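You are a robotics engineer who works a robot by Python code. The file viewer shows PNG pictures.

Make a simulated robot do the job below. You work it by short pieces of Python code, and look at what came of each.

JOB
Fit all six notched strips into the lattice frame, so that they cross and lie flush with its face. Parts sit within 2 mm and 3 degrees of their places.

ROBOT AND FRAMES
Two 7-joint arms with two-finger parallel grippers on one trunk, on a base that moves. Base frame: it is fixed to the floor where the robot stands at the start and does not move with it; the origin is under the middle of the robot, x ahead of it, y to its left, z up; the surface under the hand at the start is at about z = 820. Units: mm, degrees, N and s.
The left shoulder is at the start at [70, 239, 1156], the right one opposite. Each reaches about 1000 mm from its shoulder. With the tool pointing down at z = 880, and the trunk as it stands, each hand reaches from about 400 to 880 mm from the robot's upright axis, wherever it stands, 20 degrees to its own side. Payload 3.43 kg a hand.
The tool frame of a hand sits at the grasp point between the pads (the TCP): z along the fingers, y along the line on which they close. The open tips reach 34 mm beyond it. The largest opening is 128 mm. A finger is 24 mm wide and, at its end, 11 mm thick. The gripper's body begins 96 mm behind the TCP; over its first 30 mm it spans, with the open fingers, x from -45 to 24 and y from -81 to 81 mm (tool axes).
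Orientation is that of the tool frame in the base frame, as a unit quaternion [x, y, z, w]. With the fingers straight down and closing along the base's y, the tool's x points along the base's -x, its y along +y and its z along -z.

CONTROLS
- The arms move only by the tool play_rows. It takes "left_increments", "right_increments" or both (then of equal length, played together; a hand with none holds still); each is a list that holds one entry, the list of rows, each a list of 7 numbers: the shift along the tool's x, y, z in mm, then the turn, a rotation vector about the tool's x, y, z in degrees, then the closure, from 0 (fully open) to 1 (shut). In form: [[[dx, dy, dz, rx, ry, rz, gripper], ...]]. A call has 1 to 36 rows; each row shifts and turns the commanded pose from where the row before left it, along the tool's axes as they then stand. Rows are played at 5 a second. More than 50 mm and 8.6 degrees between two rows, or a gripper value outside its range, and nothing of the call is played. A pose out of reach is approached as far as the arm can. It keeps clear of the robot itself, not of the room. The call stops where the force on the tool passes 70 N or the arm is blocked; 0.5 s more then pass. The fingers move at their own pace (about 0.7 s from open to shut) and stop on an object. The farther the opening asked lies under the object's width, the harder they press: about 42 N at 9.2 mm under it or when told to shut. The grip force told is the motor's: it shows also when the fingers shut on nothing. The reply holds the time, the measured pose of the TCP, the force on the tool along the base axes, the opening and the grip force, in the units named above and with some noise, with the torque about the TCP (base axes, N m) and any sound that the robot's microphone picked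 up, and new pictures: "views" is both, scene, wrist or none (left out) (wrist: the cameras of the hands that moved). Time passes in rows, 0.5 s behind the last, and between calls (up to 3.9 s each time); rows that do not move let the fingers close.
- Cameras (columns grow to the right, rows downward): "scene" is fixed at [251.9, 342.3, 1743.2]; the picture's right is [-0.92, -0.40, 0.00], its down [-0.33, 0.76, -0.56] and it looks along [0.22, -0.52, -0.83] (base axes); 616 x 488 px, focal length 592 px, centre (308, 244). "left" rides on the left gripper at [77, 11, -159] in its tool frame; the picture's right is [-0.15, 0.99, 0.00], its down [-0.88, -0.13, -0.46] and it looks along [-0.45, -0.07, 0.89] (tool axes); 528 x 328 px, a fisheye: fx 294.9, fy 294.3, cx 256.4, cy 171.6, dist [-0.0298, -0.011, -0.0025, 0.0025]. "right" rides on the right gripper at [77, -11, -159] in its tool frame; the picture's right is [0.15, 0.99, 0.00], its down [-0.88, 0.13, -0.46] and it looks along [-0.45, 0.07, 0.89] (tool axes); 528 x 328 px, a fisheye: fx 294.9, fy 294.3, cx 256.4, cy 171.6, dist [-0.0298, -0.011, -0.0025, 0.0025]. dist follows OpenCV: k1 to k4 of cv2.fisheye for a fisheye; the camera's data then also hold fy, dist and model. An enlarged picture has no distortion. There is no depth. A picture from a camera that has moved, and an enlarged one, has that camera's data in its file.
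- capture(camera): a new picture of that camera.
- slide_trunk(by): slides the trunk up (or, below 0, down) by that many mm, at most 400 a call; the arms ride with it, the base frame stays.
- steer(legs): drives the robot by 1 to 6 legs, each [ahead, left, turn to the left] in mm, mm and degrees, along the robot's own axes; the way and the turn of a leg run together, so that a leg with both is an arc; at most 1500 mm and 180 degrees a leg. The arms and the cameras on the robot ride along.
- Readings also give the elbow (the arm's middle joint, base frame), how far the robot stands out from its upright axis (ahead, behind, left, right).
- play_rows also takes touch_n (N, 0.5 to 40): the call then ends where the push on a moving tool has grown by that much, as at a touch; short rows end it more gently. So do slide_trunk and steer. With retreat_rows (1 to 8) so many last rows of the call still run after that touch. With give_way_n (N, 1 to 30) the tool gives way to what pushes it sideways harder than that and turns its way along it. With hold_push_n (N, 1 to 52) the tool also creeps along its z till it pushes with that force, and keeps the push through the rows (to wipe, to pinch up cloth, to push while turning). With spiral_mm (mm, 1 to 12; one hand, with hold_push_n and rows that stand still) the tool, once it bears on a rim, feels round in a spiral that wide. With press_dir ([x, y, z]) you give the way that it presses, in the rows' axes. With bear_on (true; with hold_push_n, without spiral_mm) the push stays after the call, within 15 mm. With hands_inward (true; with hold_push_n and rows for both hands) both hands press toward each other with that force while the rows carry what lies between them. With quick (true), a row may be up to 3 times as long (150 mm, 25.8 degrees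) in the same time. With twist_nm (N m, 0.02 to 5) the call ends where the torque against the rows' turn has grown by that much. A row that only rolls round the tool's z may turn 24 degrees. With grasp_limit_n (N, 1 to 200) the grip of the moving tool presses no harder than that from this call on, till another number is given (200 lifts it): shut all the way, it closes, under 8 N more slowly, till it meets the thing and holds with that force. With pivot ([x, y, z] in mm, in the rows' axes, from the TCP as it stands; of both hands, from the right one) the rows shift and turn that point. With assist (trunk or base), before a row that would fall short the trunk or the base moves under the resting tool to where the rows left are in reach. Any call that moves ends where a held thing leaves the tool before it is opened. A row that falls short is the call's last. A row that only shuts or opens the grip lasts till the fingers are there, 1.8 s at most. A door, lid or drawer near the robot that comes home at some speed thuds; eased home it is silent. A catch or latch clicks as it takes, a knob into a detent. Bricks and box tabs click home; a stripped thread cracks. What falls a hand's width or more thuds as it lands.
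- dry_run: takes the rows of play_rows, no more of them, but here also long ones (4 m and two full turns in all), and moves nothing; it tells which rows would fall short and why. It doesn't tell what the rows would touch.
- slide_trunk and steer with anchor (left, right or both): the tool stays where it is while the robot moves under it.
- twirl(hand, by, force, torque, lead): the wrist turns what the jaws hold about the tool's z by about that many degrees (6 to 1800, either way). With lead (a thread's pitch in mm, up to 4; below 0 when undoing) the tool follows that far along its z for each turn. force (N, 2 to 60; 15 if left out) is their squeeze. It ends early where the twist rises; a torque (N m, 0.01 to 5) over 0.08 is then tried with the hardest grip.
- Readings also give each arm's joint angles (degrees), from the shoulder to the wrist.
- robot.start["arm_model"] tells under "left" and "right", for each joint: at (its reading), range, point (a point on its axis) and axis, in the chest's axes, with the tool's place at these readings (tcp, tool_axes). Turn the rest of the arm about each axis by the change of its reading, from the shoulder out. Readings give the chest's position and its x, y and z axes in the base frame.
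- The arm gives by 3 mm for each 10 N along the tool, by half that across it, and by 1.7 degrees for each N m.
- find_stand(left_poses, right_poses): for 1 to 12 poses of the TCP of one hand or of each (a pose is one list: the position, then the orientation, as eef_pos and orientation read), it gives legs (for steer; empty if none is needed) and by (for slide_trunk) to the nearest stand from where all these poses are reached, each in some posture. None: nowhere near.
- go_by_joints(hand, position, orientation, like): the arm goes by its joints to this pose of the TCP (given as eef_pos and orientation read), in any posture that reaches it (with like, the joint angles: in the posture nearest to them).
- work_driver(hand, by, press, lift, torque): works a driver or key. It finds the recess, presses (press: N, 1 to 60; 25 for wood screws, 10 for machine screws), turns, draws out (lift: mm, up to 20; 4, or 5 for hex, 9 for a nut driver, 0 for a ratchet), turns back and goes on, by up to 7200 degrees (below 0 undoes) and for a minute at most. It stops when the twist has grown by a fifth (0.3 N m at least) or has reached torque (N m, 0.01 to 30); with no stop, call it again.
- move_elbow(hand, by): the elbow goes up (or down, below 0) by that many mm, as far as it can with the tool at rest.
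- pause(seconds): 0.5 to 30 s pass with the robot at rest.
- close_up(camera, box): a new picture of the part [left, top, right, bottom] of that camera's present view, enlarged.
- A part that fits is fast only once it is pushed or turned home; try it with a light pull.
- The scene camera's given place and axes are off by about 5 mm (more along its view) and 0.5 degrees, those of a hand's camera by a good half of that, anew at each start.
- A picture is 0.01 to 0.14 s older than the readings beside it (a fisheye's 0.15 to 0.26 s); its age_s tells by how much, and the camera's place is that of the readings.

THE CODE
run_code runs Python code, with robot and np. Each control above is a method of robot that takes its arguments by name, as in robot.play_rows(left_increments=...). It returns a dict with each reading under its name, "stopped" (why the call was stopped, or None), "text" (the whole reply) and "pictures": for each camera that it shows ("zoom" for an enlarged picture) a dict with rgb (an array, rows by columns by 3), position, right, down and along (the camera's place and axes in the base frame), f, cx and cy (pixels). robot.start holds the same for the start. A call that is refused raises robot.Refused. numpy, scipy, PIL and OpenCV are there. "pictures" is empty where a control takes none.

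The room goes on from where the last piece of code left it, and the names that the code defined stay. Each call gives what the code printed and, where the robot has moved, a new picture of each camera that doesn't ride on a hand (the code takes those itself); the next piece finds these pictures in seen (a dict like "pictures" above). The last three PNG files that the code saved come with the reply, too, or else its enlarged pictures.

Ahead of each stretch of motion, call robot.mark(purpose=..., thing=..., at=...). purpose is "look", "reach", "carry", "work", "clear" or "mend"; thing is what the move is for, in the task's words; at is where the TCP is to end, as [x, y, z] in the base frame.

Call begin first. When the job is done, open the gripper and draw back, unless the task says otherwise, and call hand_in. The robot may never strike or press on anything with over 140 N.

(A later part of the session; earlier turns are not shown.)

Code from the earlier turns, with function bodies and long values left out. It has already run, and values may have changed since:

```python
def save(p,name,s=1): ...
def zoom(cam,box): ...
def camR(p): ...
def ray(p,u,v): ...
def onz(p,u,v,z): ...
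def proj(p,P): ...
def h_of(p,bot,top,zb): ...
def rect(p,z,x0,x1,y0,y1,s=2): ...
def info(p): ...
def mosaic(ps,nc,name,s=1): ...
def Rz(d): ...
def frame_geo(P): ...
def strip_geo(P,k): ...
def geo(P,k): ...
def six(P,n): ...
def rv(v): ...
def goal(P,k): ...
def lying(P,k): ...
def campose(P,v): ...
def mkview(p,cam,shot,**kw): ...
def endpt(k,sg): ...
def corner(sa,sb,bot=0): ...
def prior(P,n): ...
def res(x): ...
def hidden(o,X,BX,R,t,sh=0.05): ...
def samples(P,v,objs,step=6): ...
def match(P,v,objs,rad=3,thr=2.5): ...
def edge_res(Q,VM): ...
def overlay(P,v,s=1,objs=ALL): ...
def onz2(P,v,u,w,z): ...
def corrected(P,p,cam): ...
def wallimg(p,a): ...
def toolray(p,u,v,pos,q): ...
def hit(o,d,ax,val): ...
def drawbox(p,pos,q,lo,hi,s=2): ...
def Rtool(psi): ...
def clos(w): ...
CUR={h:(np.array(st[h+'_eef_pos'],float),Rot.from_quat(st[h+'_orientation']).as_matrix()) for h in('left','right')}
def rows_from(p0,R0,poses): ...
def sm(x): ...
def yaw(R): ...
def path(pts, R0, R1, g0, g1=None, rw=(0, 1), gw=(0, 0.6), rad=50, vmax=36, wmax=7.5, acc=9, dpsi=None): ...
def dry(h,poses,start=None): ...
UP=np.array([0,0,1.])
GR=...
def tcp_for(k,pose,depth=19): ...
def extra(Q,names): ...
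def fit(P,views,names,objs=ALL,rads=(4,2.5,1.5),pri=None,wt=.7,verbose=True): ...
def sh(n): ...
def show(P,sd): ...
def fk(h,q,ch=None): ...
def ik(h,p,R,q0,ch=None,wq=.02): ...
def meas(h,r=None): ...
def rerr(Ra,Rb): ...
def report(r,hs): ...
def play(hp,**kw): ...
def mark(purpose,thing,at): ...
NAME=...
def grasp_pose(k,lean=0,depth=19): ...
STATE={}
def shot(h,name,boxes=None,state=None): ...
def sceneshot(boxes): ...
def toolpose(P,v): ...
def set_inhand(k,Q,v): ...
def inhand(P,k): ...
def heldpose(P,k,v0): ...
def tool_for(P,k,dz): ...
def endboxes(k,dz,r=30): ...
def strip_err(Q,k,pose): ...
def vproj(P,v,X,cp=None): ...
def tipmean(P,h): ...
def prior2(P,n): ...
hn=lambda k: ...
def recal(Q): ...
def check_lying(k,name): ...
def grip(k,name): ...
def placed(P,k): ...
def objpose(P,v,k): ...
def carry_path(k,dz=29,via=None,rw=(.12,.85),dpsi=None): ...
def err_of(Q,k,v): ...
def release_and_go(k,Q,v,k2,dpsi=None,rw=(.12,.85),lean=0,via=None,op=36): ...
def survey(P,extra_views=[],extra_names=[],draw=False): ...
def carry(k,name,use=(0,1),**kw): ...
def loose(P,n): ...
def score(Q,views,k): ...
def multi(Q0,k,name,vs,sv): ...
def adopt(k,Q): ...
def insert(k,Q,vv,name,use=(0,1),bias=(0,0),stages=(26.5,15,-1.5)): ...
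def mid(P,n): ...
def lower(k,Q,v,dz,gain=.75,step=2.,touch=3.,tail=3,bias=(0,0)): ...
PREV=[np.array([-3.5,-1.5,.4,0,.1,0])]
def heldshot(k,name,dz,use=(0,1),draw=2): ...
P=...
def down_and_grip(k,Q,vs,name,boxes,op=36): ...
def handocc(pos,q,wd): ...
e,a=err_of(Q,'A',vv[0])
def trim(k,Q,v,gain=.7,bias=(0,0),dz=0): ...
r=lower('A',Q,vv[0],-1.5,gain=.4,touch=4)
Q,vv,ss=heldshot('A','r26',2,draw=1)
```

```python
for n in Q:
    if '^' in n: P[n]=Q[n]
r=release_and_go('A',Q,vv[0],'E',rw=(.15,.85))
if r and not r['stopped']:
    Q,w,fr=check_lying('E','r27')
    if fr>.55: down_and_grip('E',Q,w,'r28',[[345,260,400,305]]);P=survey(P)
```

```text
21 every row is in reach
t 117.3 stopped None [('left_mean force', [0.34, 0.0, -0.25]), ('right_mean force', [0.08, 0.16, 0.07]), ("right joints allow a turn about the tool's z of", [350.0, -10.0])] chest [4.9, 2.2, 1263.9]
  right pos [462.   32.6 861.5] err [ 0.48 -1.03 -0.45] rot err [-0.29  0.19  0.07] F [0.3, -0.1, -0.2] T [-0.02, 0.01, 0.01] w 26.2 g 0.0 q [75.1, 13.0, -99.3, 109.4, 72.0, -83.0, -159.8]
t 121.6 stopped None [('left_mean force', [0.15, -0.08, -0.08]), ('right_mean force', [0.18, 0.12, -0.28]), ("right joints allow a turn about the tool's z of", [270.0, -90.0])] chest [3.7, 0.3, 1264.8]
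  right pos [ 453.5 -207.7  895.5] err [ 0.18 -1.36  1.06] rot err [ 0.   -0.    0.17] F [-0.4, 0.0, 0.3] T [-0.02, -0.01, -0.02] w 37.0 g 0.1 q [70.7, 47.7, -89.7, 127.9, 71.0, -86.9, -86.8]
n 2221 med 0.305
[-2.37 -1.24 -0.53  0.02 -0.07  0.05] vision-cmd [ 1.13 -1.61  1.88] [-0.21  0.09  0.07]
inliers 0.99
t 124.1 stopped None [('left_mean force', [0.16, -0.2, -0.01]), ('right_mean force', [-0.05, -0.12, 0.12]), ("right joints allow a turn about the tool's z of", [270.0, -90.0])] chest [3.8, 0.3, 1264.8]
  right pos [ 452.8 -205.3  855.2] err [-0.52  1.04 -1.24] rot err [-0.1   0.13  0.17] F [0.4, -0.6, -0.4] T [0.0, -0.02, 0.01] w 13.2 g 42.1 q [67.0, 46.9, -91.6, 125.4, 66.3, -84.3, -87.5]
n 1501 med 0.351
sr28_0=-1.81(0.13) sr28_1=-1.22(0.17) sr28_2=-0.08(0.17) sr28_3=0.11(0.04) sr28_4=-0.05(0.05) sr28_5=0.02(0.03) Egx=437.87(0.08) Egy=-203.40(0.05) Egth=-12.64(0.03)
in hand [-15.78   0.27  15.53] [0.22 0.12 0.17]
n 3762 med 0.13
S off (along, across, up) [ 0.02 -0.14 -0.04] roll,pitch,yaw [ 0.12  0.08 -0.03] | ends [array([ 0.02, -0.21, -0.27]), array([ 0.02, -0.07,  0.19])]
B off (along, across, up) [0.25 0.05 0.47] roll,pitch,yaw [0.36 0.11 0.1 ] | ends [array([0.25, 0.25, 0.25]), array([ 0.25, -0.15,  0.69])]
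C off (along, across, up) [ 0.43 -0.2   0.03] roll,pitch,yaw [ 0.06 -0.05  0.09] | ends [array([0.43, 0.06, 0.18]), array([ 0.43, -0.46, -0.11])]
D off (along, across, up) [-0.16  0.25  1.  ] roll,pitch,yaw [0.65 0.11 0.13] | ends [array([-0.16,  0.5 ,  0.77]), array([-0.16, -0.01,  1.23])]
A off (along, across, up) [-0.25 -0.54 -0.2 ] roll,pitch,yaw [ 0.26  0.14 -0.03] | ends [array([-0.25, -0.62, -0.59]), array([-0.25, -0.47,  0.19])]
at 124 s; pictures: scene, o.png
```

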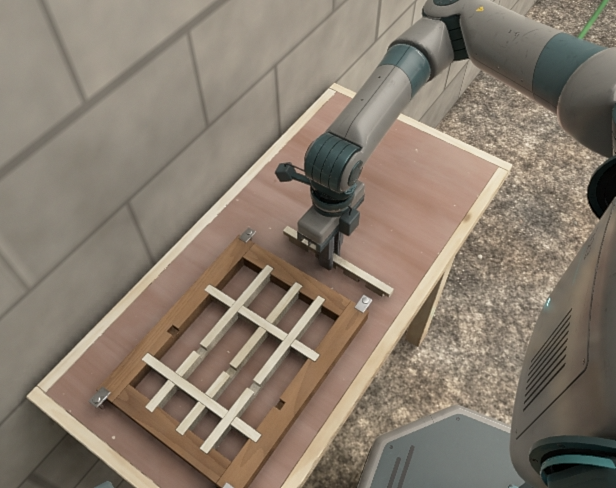

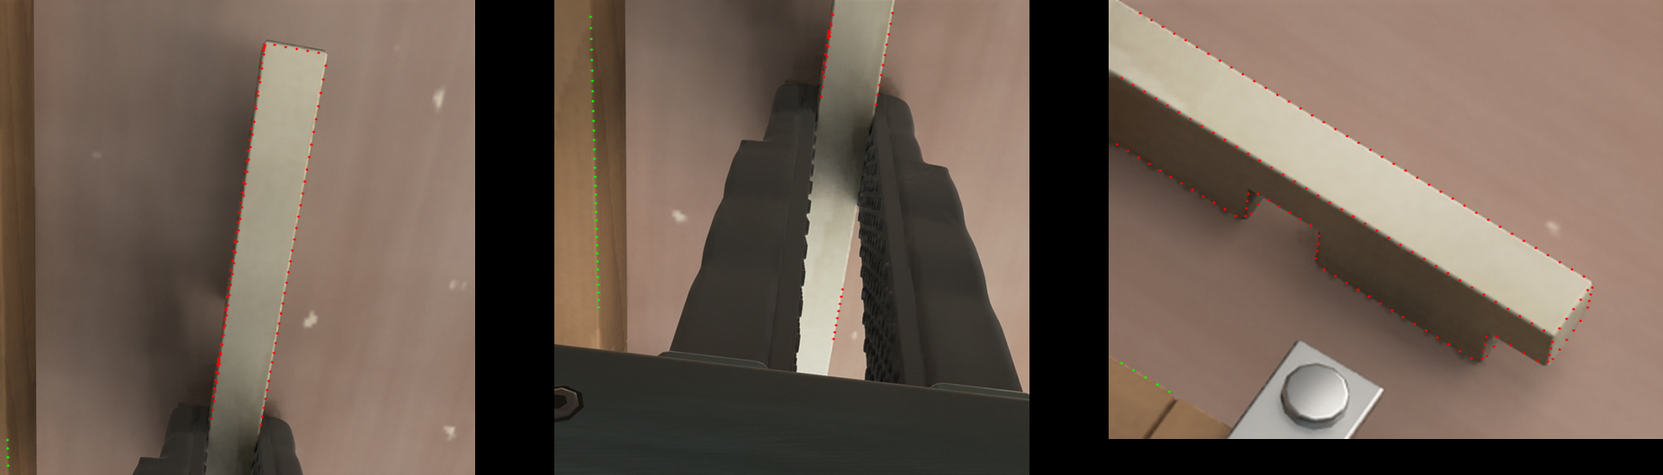

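```python
PREV[0]=np.array([-2.8,-1.5,.2,0,.1,0])
Q,vv,ss=carry('E','r29',use=(1,),dz=30)
```

```text
18 every row is in reach
t 127.8 stopped None [('left_mean force', [0.1, -0.31, -0.34]), ('right_mean force', [0.08, -0.54, -0.31]), ("right joints allow a turn about the tool's z of", [270.0, -90.0])] chest [4.3, 2.9, 1264.1]
  right pos [542.4  55.3 893.9] err [-0.76 -1.06  2.29] rot err [ 0.42 -0.18 -0.1 ] F [0.0, 0.5, 0.7] T [0.0, -0.03, -0.01] w 13.2 g 41.6 q [73.3, 9.8, -88.9, 95.3, 73.4, -89.4, -83.1]
n 3027 med 0.185
[-4.1  -2.03 -0.46  0.02 -0.05  0.03] [ 0.5  -0.11 -0.21 -0.32  0.4   0.02] {'S': array([ 0.27, -0.16,  0.22,  0.01]), 'B': array([ 0.31,  0.  , -0.02,  0.1 ]), 'C': array([ 0.43, -0.2 ,  0.31,  0.04]), 'D': array([ 0.18,  0.44, -0.38,  0.14]), 'A': array([ 0.25, -0.43,  0.2 ,  0.05])}
E off (along, across, up) [ 0.51  0.08 31.84] roll,pitch,yaw [-0.12  0.34 -0.11] | ends [array([ 0.5 , -0.14, 31.16]), array([ 0.51,  0.31, 32.53])]
at 128 s; pictures: scene, o.png, o2.png
```

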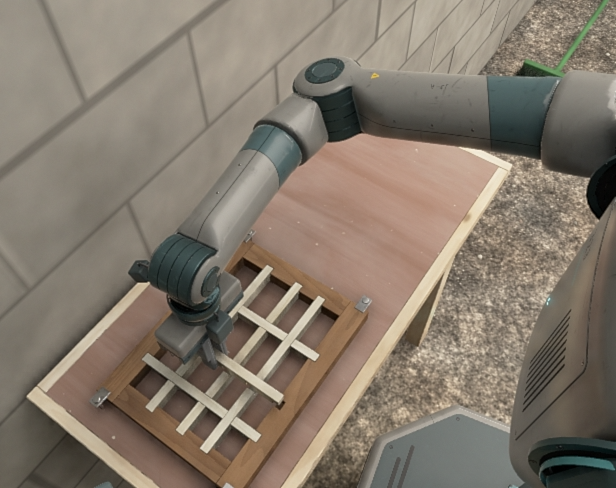

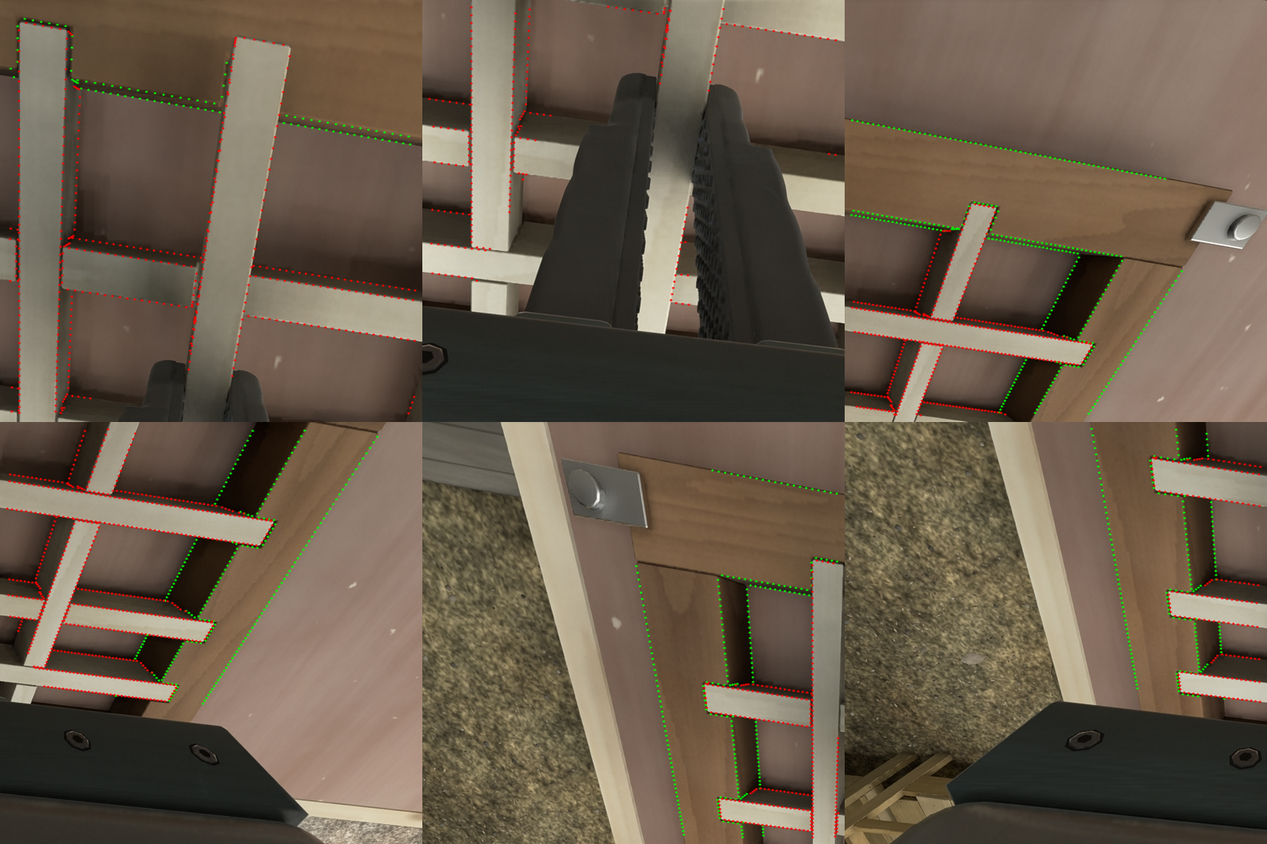

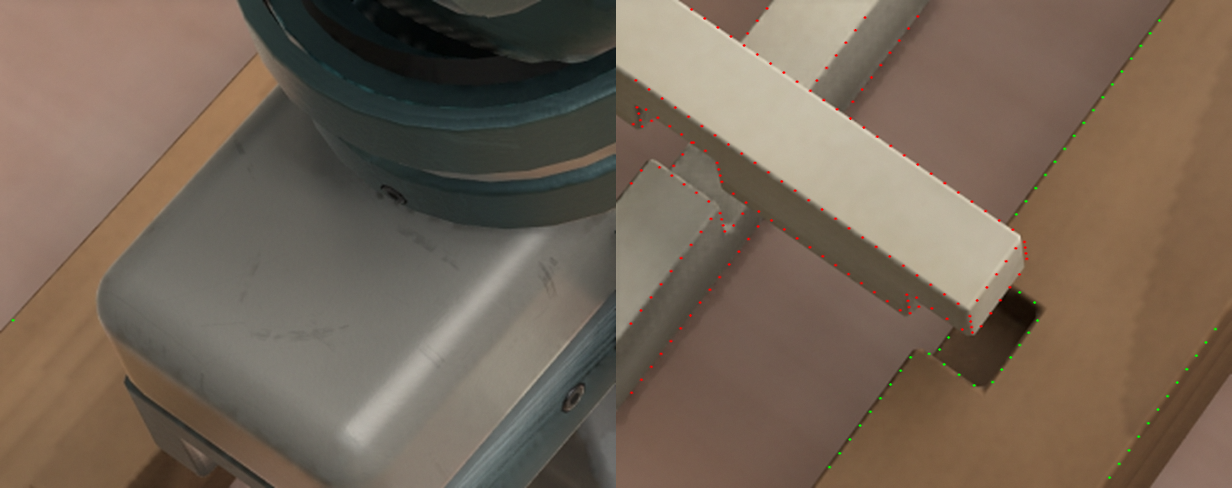

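```python
adopt('E',Q);bias=(.2,.12);g=0
for i,dz in enumerate((26.5,14.5,-1.5)):
    r=lower('E',Q,vv[0],dz,gain=g,bias=bias,touch=4 if dz<0 else 3)
    Q,vv,ss=heldshot('E','r30'+'abc'[i],max(dz,2),use=(1,),draw=1);e,a=err_of(Q,'E',vv[0])
    m=max(abs(e[0]-bias[0]),abs(e[1]-bias[1])+abs(a[2])*2)
    if r['stopped'] or m>1.0: break
    g=0 if m<.45 else .5
```

```text
t 129.7 stopped None [('left_mean force', [0.01, -0.17, -0.07]), ('right_mean force', [-0.2, -0.1, -0.27]), ("right joints allow a turn about the tool's z of", [270.0, -90.0])] chest [4.3, 2.9, 1264.1]
  right pos [542.8  56.5 887.1] err [-0.3   0.06 -1.13] rot err [ 0.24 -0.08  0.03] F [0.1, -0.3, 0.1] T [0.01, -0.02, -0.03] w 13.2 g 42.4 q [72.9, 9.7, -89.2, 94.8, 72.9, -89.0, -83.3]
n 2958 med 0.185
[-2.75 -2.19 -0.5  -0.08 -0.07 -0.01] [-0.01 -0.08 -0.3  -0.43 -0.01  0.01] {'S': array([ 0.32, -0.14,  0.13,  0.  ]), 'B': array([ 0.27,  0.05, -0.12,  0.08]), 'C': array([ 0.51, -0.19,  0.31,  0.04]), 'D': array([ 0.28,  0.82, -1.6 ,  0.09]), 'A': array([ 0.25, -0.43,  0.17,  0.03])}
E off (along, across, up) [ 0.73  0.04 25.11] roll,pitch,yaw [-0.61  0.26 -0.11] | ends [array([ 0.73, -0.18, 24.57]), array([ 0.73,  0.27, 25.64])]
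t 132.0 stopped None [('left_mean force', [-0.14, 0.07, 0.0]), ('right_mean force', [-0.27, -0.44, -0.29]), ("right joints allow a turn about the tool's z of", [270.0, -90.0])] chest [4.3, 3.0, 1264.1]
  right pos [542.9  56.  876. ] err [-0.07 -0.36 -0.59] rot err [ 0.26  0.02 -0.02] F [0.6, 0.7, -0.1] T [0.03, -0.02, 0.01] w 13.2 g 42.1 q [72.0, 9.7, -89.8, 94.5, 71.6, -88.1, -83.4]
n 2726 med 0.178
[-3.43 -1.49  0.15 -0.06 -0.04  0.07] [-0.08 -0.09 -0.1  -0.44 -0.03  0.04] {'S': array([ 0.23, -0.11,  0.08,  0.02]), 'B': array([ 0.23, -0.02, -0.23,  0.07]), 'C': array([ 0.36, -0.14,  0.22,  0.06]), 'D': array([ 0.09,  0.45, -0.61,  0.16]), 'A': array([ 0.08, -0.5 ,  0.01,  0.04])}
E off (along, across, up) [ 0.88  0.54 13.8 ] roll,pitch,yaw [-0.39 -0.13 -0.06] | ends [array([ 0.88,  0.41, 14.07]), array([ 0.88,  0.66, 13.53])]
t 134.8 stopped None [('left_mean force', [0.22, 0.11, 0.02]), ('right_mean force', [0.1, -1.56, 1.45]), ("right joints allow a turn about the tool's z of", [270.0, -90.0])] chest [4.2, 2.6, 1264.0]
  right pos [542.3  56.5 861.8] err [-0.84 -0.17  1.35] rot err [0.28 0.38 0.14] F [-0.8, -1.2, 1.2] T [-0.04, 0.18, 0.01] w 13.2 g 42.1 q [71.6, 9.5, -91.4, 93.5, 71.3, -86.4, -83.8]
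n 2771 med 0.187
[-3.79 -1.12 -0.96 -0.15  0.05  0.06] [-0.14 -0.09  0.19 -0.41  0.08  0.08] {'S': array([ 0.21, -0.12,  0.07,  0.06]), 'B': array([ 0.23, -0.13, -0.28,  0.09]), 'C': array([ 0.43, -0.13,  0.19,  0.08]), 'D': array([ 0.08,  0.3 , -0.33,  0.16]), 'A': array([ 0.12, -0.49,  0.03,  0.08])}
E off (along, across, up) [ 0.27  0.31 -0.24] roll,pitch,yaw [-0.4   0.16  0.01] | ends [array([ 0.27,  0.33, -0.55]), array([0.27, 0.29, 0.08])]
at 135 s; pictures: scene, o2.png
```

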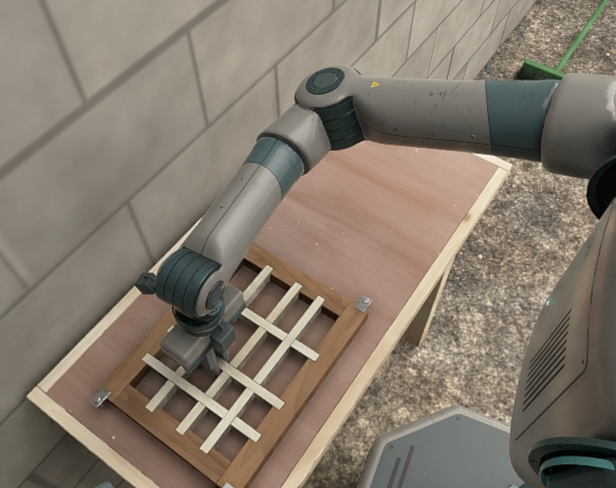

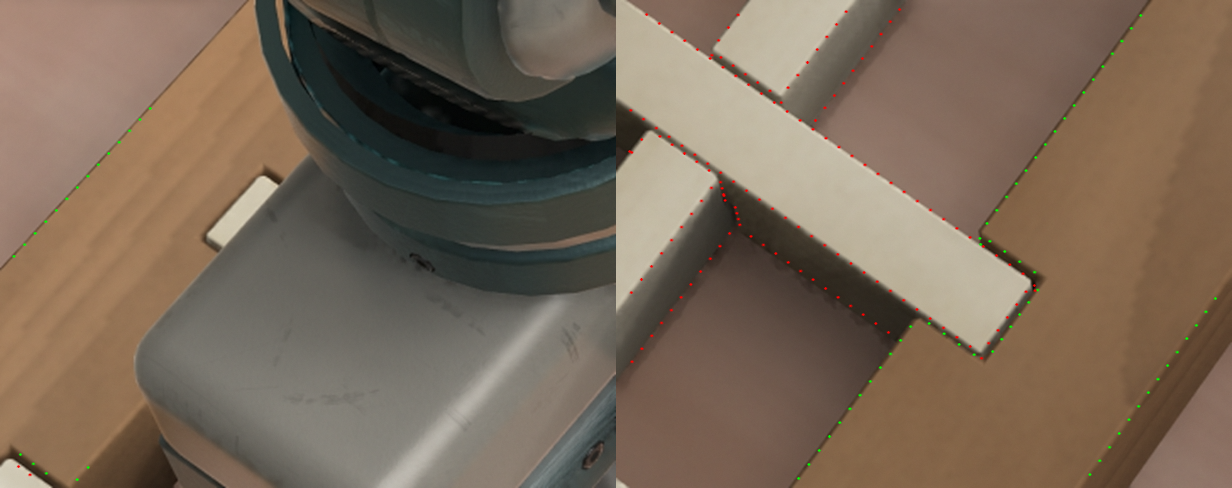

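```python
CUR['right']=toolpose(Q,vv[0]);p0,R0_=CUR['right'];park=np.array([510,-190,1040.])
ps=[(p0,R0_,clos(26))]*2+path([p0,p0+UP*90,park],R0_,R0_,clos(26),0,gw=(.2,.6),rad=50);ps+=[ps[-1]]*3
t=dry('right',ps);print(t)
if t.startswith('every'):
    mark('clear',NAME['E'],park);r=play({'right':ps});STATE['E']='placed'
    vf=shot('right','r31',[[20,40,140,160],[90,40,210,160],[20,110,140,230],[90,110,210,230]])
    Q=dict(P);Q.update(zip(sh('r31'),PREV[0]))
    Q,sd=fit(Q,vf,sh('r31'),rads=(10,5,2),pri=loose);show(Q,sd)
    Q=survey(Q,vf,sh('r31'))
    mosaic([overlay(Q,v) for v in vf],2,'o.png')
    save(zoom('scene',[85,225,385,488]),'final.png',2)
```

```text
every row is in reach
t 139.4 stopped None [('left_mean force', [0.11, -0.14, -0.23]), ('right_mean force', [0.11, 0.26, 0.11]), ("right joints allow a turn about the tool's z of", [260.0, -80.0])] chest [3.8, 1.9, 1261.7]
  right pos [ 508.4 -192.7 1038.7] err [-1.6 -2.7 -1.3] rot err [ 0.26  0.08 -0.01] F [-0.3, 0.6, -0.8] T [0.01, 0.01, -0.02] w 128.1 g 0.1 q [84.1, 43.9, -79.8, 122.0, 89.3, -96.9, -90.9]
n 3320 med 0.318
sr31_0=-2.60(0.15) sr31_1=-1.76(0.28) sr31_2=0.05(0.17) sr31_3=0.01(0.04) sr31_4=-0.11(0.03) sr31_5=0.01(0.01)
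n 7328 med 0.139
S off (along, across, up) [ 0.12 -0.07  0.24] roll,pitch,yaw [-0.41 -0.    0.  ] | ends [array([ 0.12, -0.07,  0.25]), array([ 0.12, -0.07,  0.23])]
B off (along, across, up) [0.27 0.03 0.42] roll,pitch,yaw [0.32 0.05 0.11] | ends [array([0.27, 0.26, 0.32]), array([ 0.27, -0.21,  0.52])]
C off (along, across, up) [ 0.44 -0.1   0.25] roll,pitch,yaw [-0.2  -0.01  0.07] | ends [array([0.44, 0.1 , 0.28]), array([ 0.44, -0.3 ,  0.22])]
D off (along, across, up) [0.12 0.1  0.22] roll,pitch,yaw [0.71 0.06 0.13] | ends [array([0.12, 0.37, 0.11]), array([ 0.12, -0.17,  0.34])]
A off (along, across, up) [ 0.15 -0.41  0.28] roll,pitch,yaw [-0.06  0.01  0.01] | ends [array([ 0.15, -0.39,  0.26]), array([ 0.15, -0.43,  0.31])]
E off (along, across, up) [0.46 0.42 0.33] roll,pitch,yaw [ 0.62  0.07 -0.01] | ends [array([0.46, 0.39, 0.18]), array([0.46, 0.44, 0.47])]
at 139 s; pictures: scene, o.png, final.png
```

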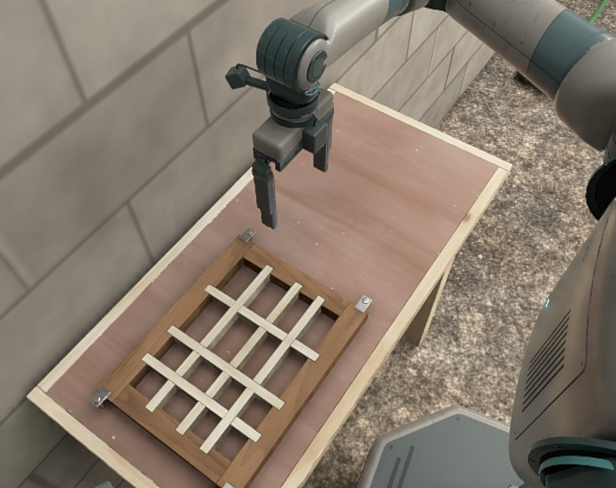

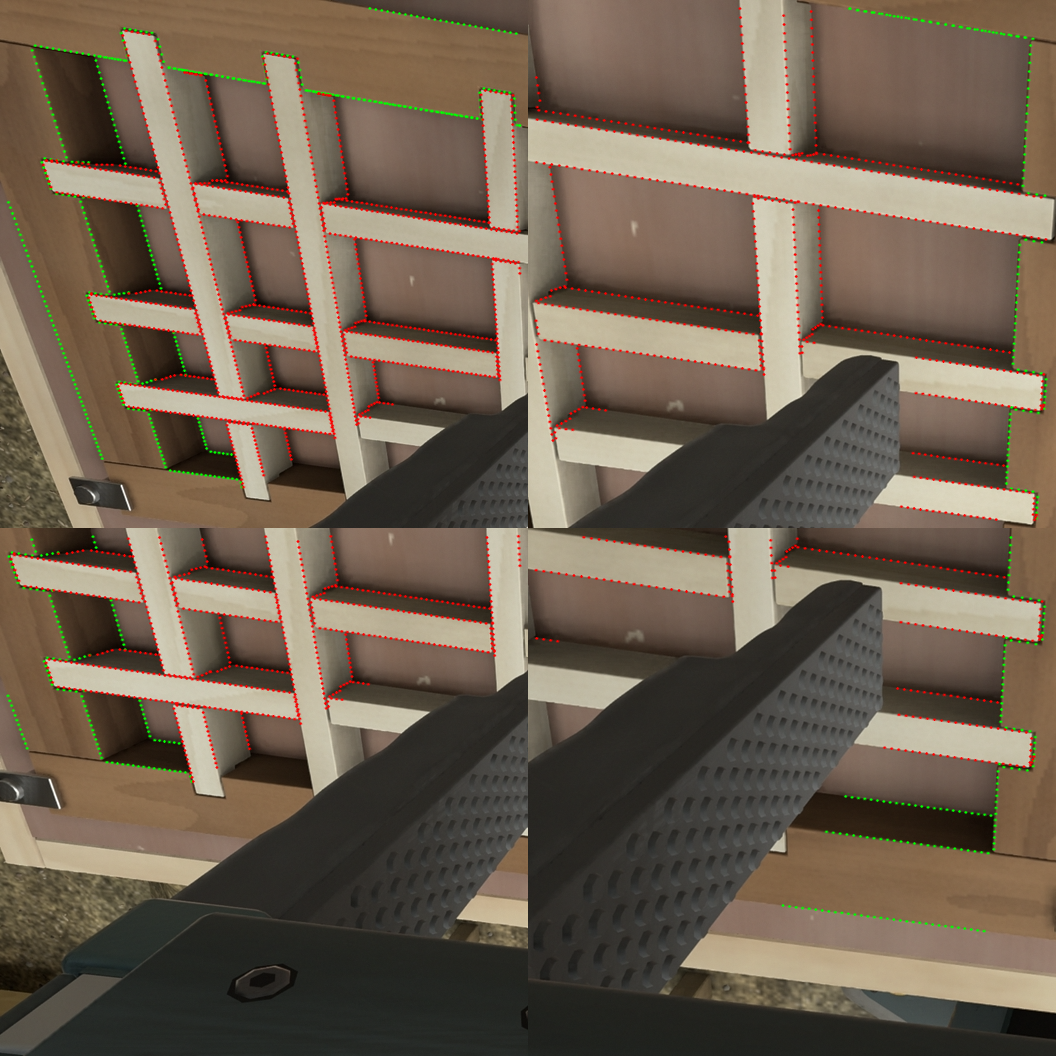

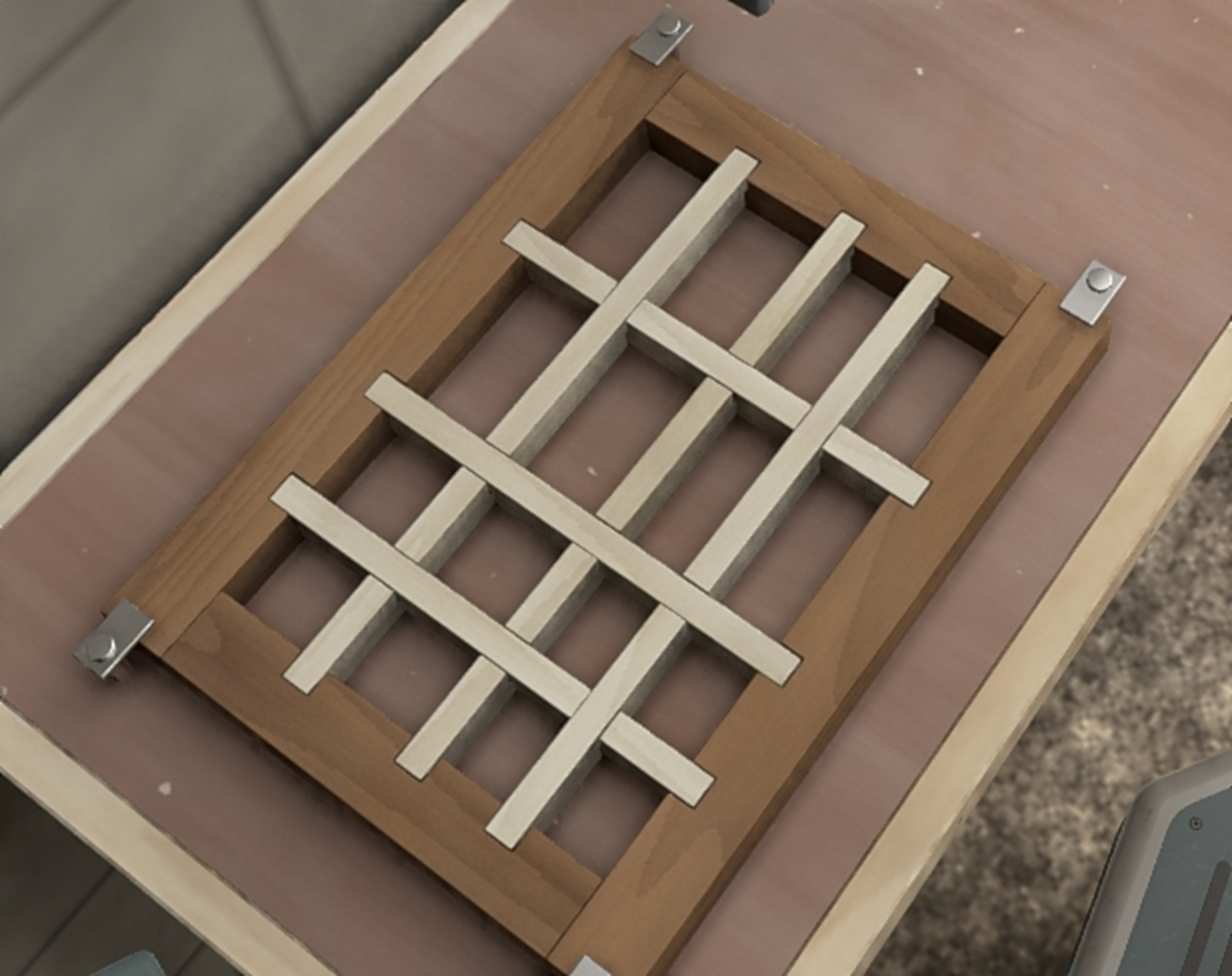

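Request:
hand_in()

```text
Handed in.
```

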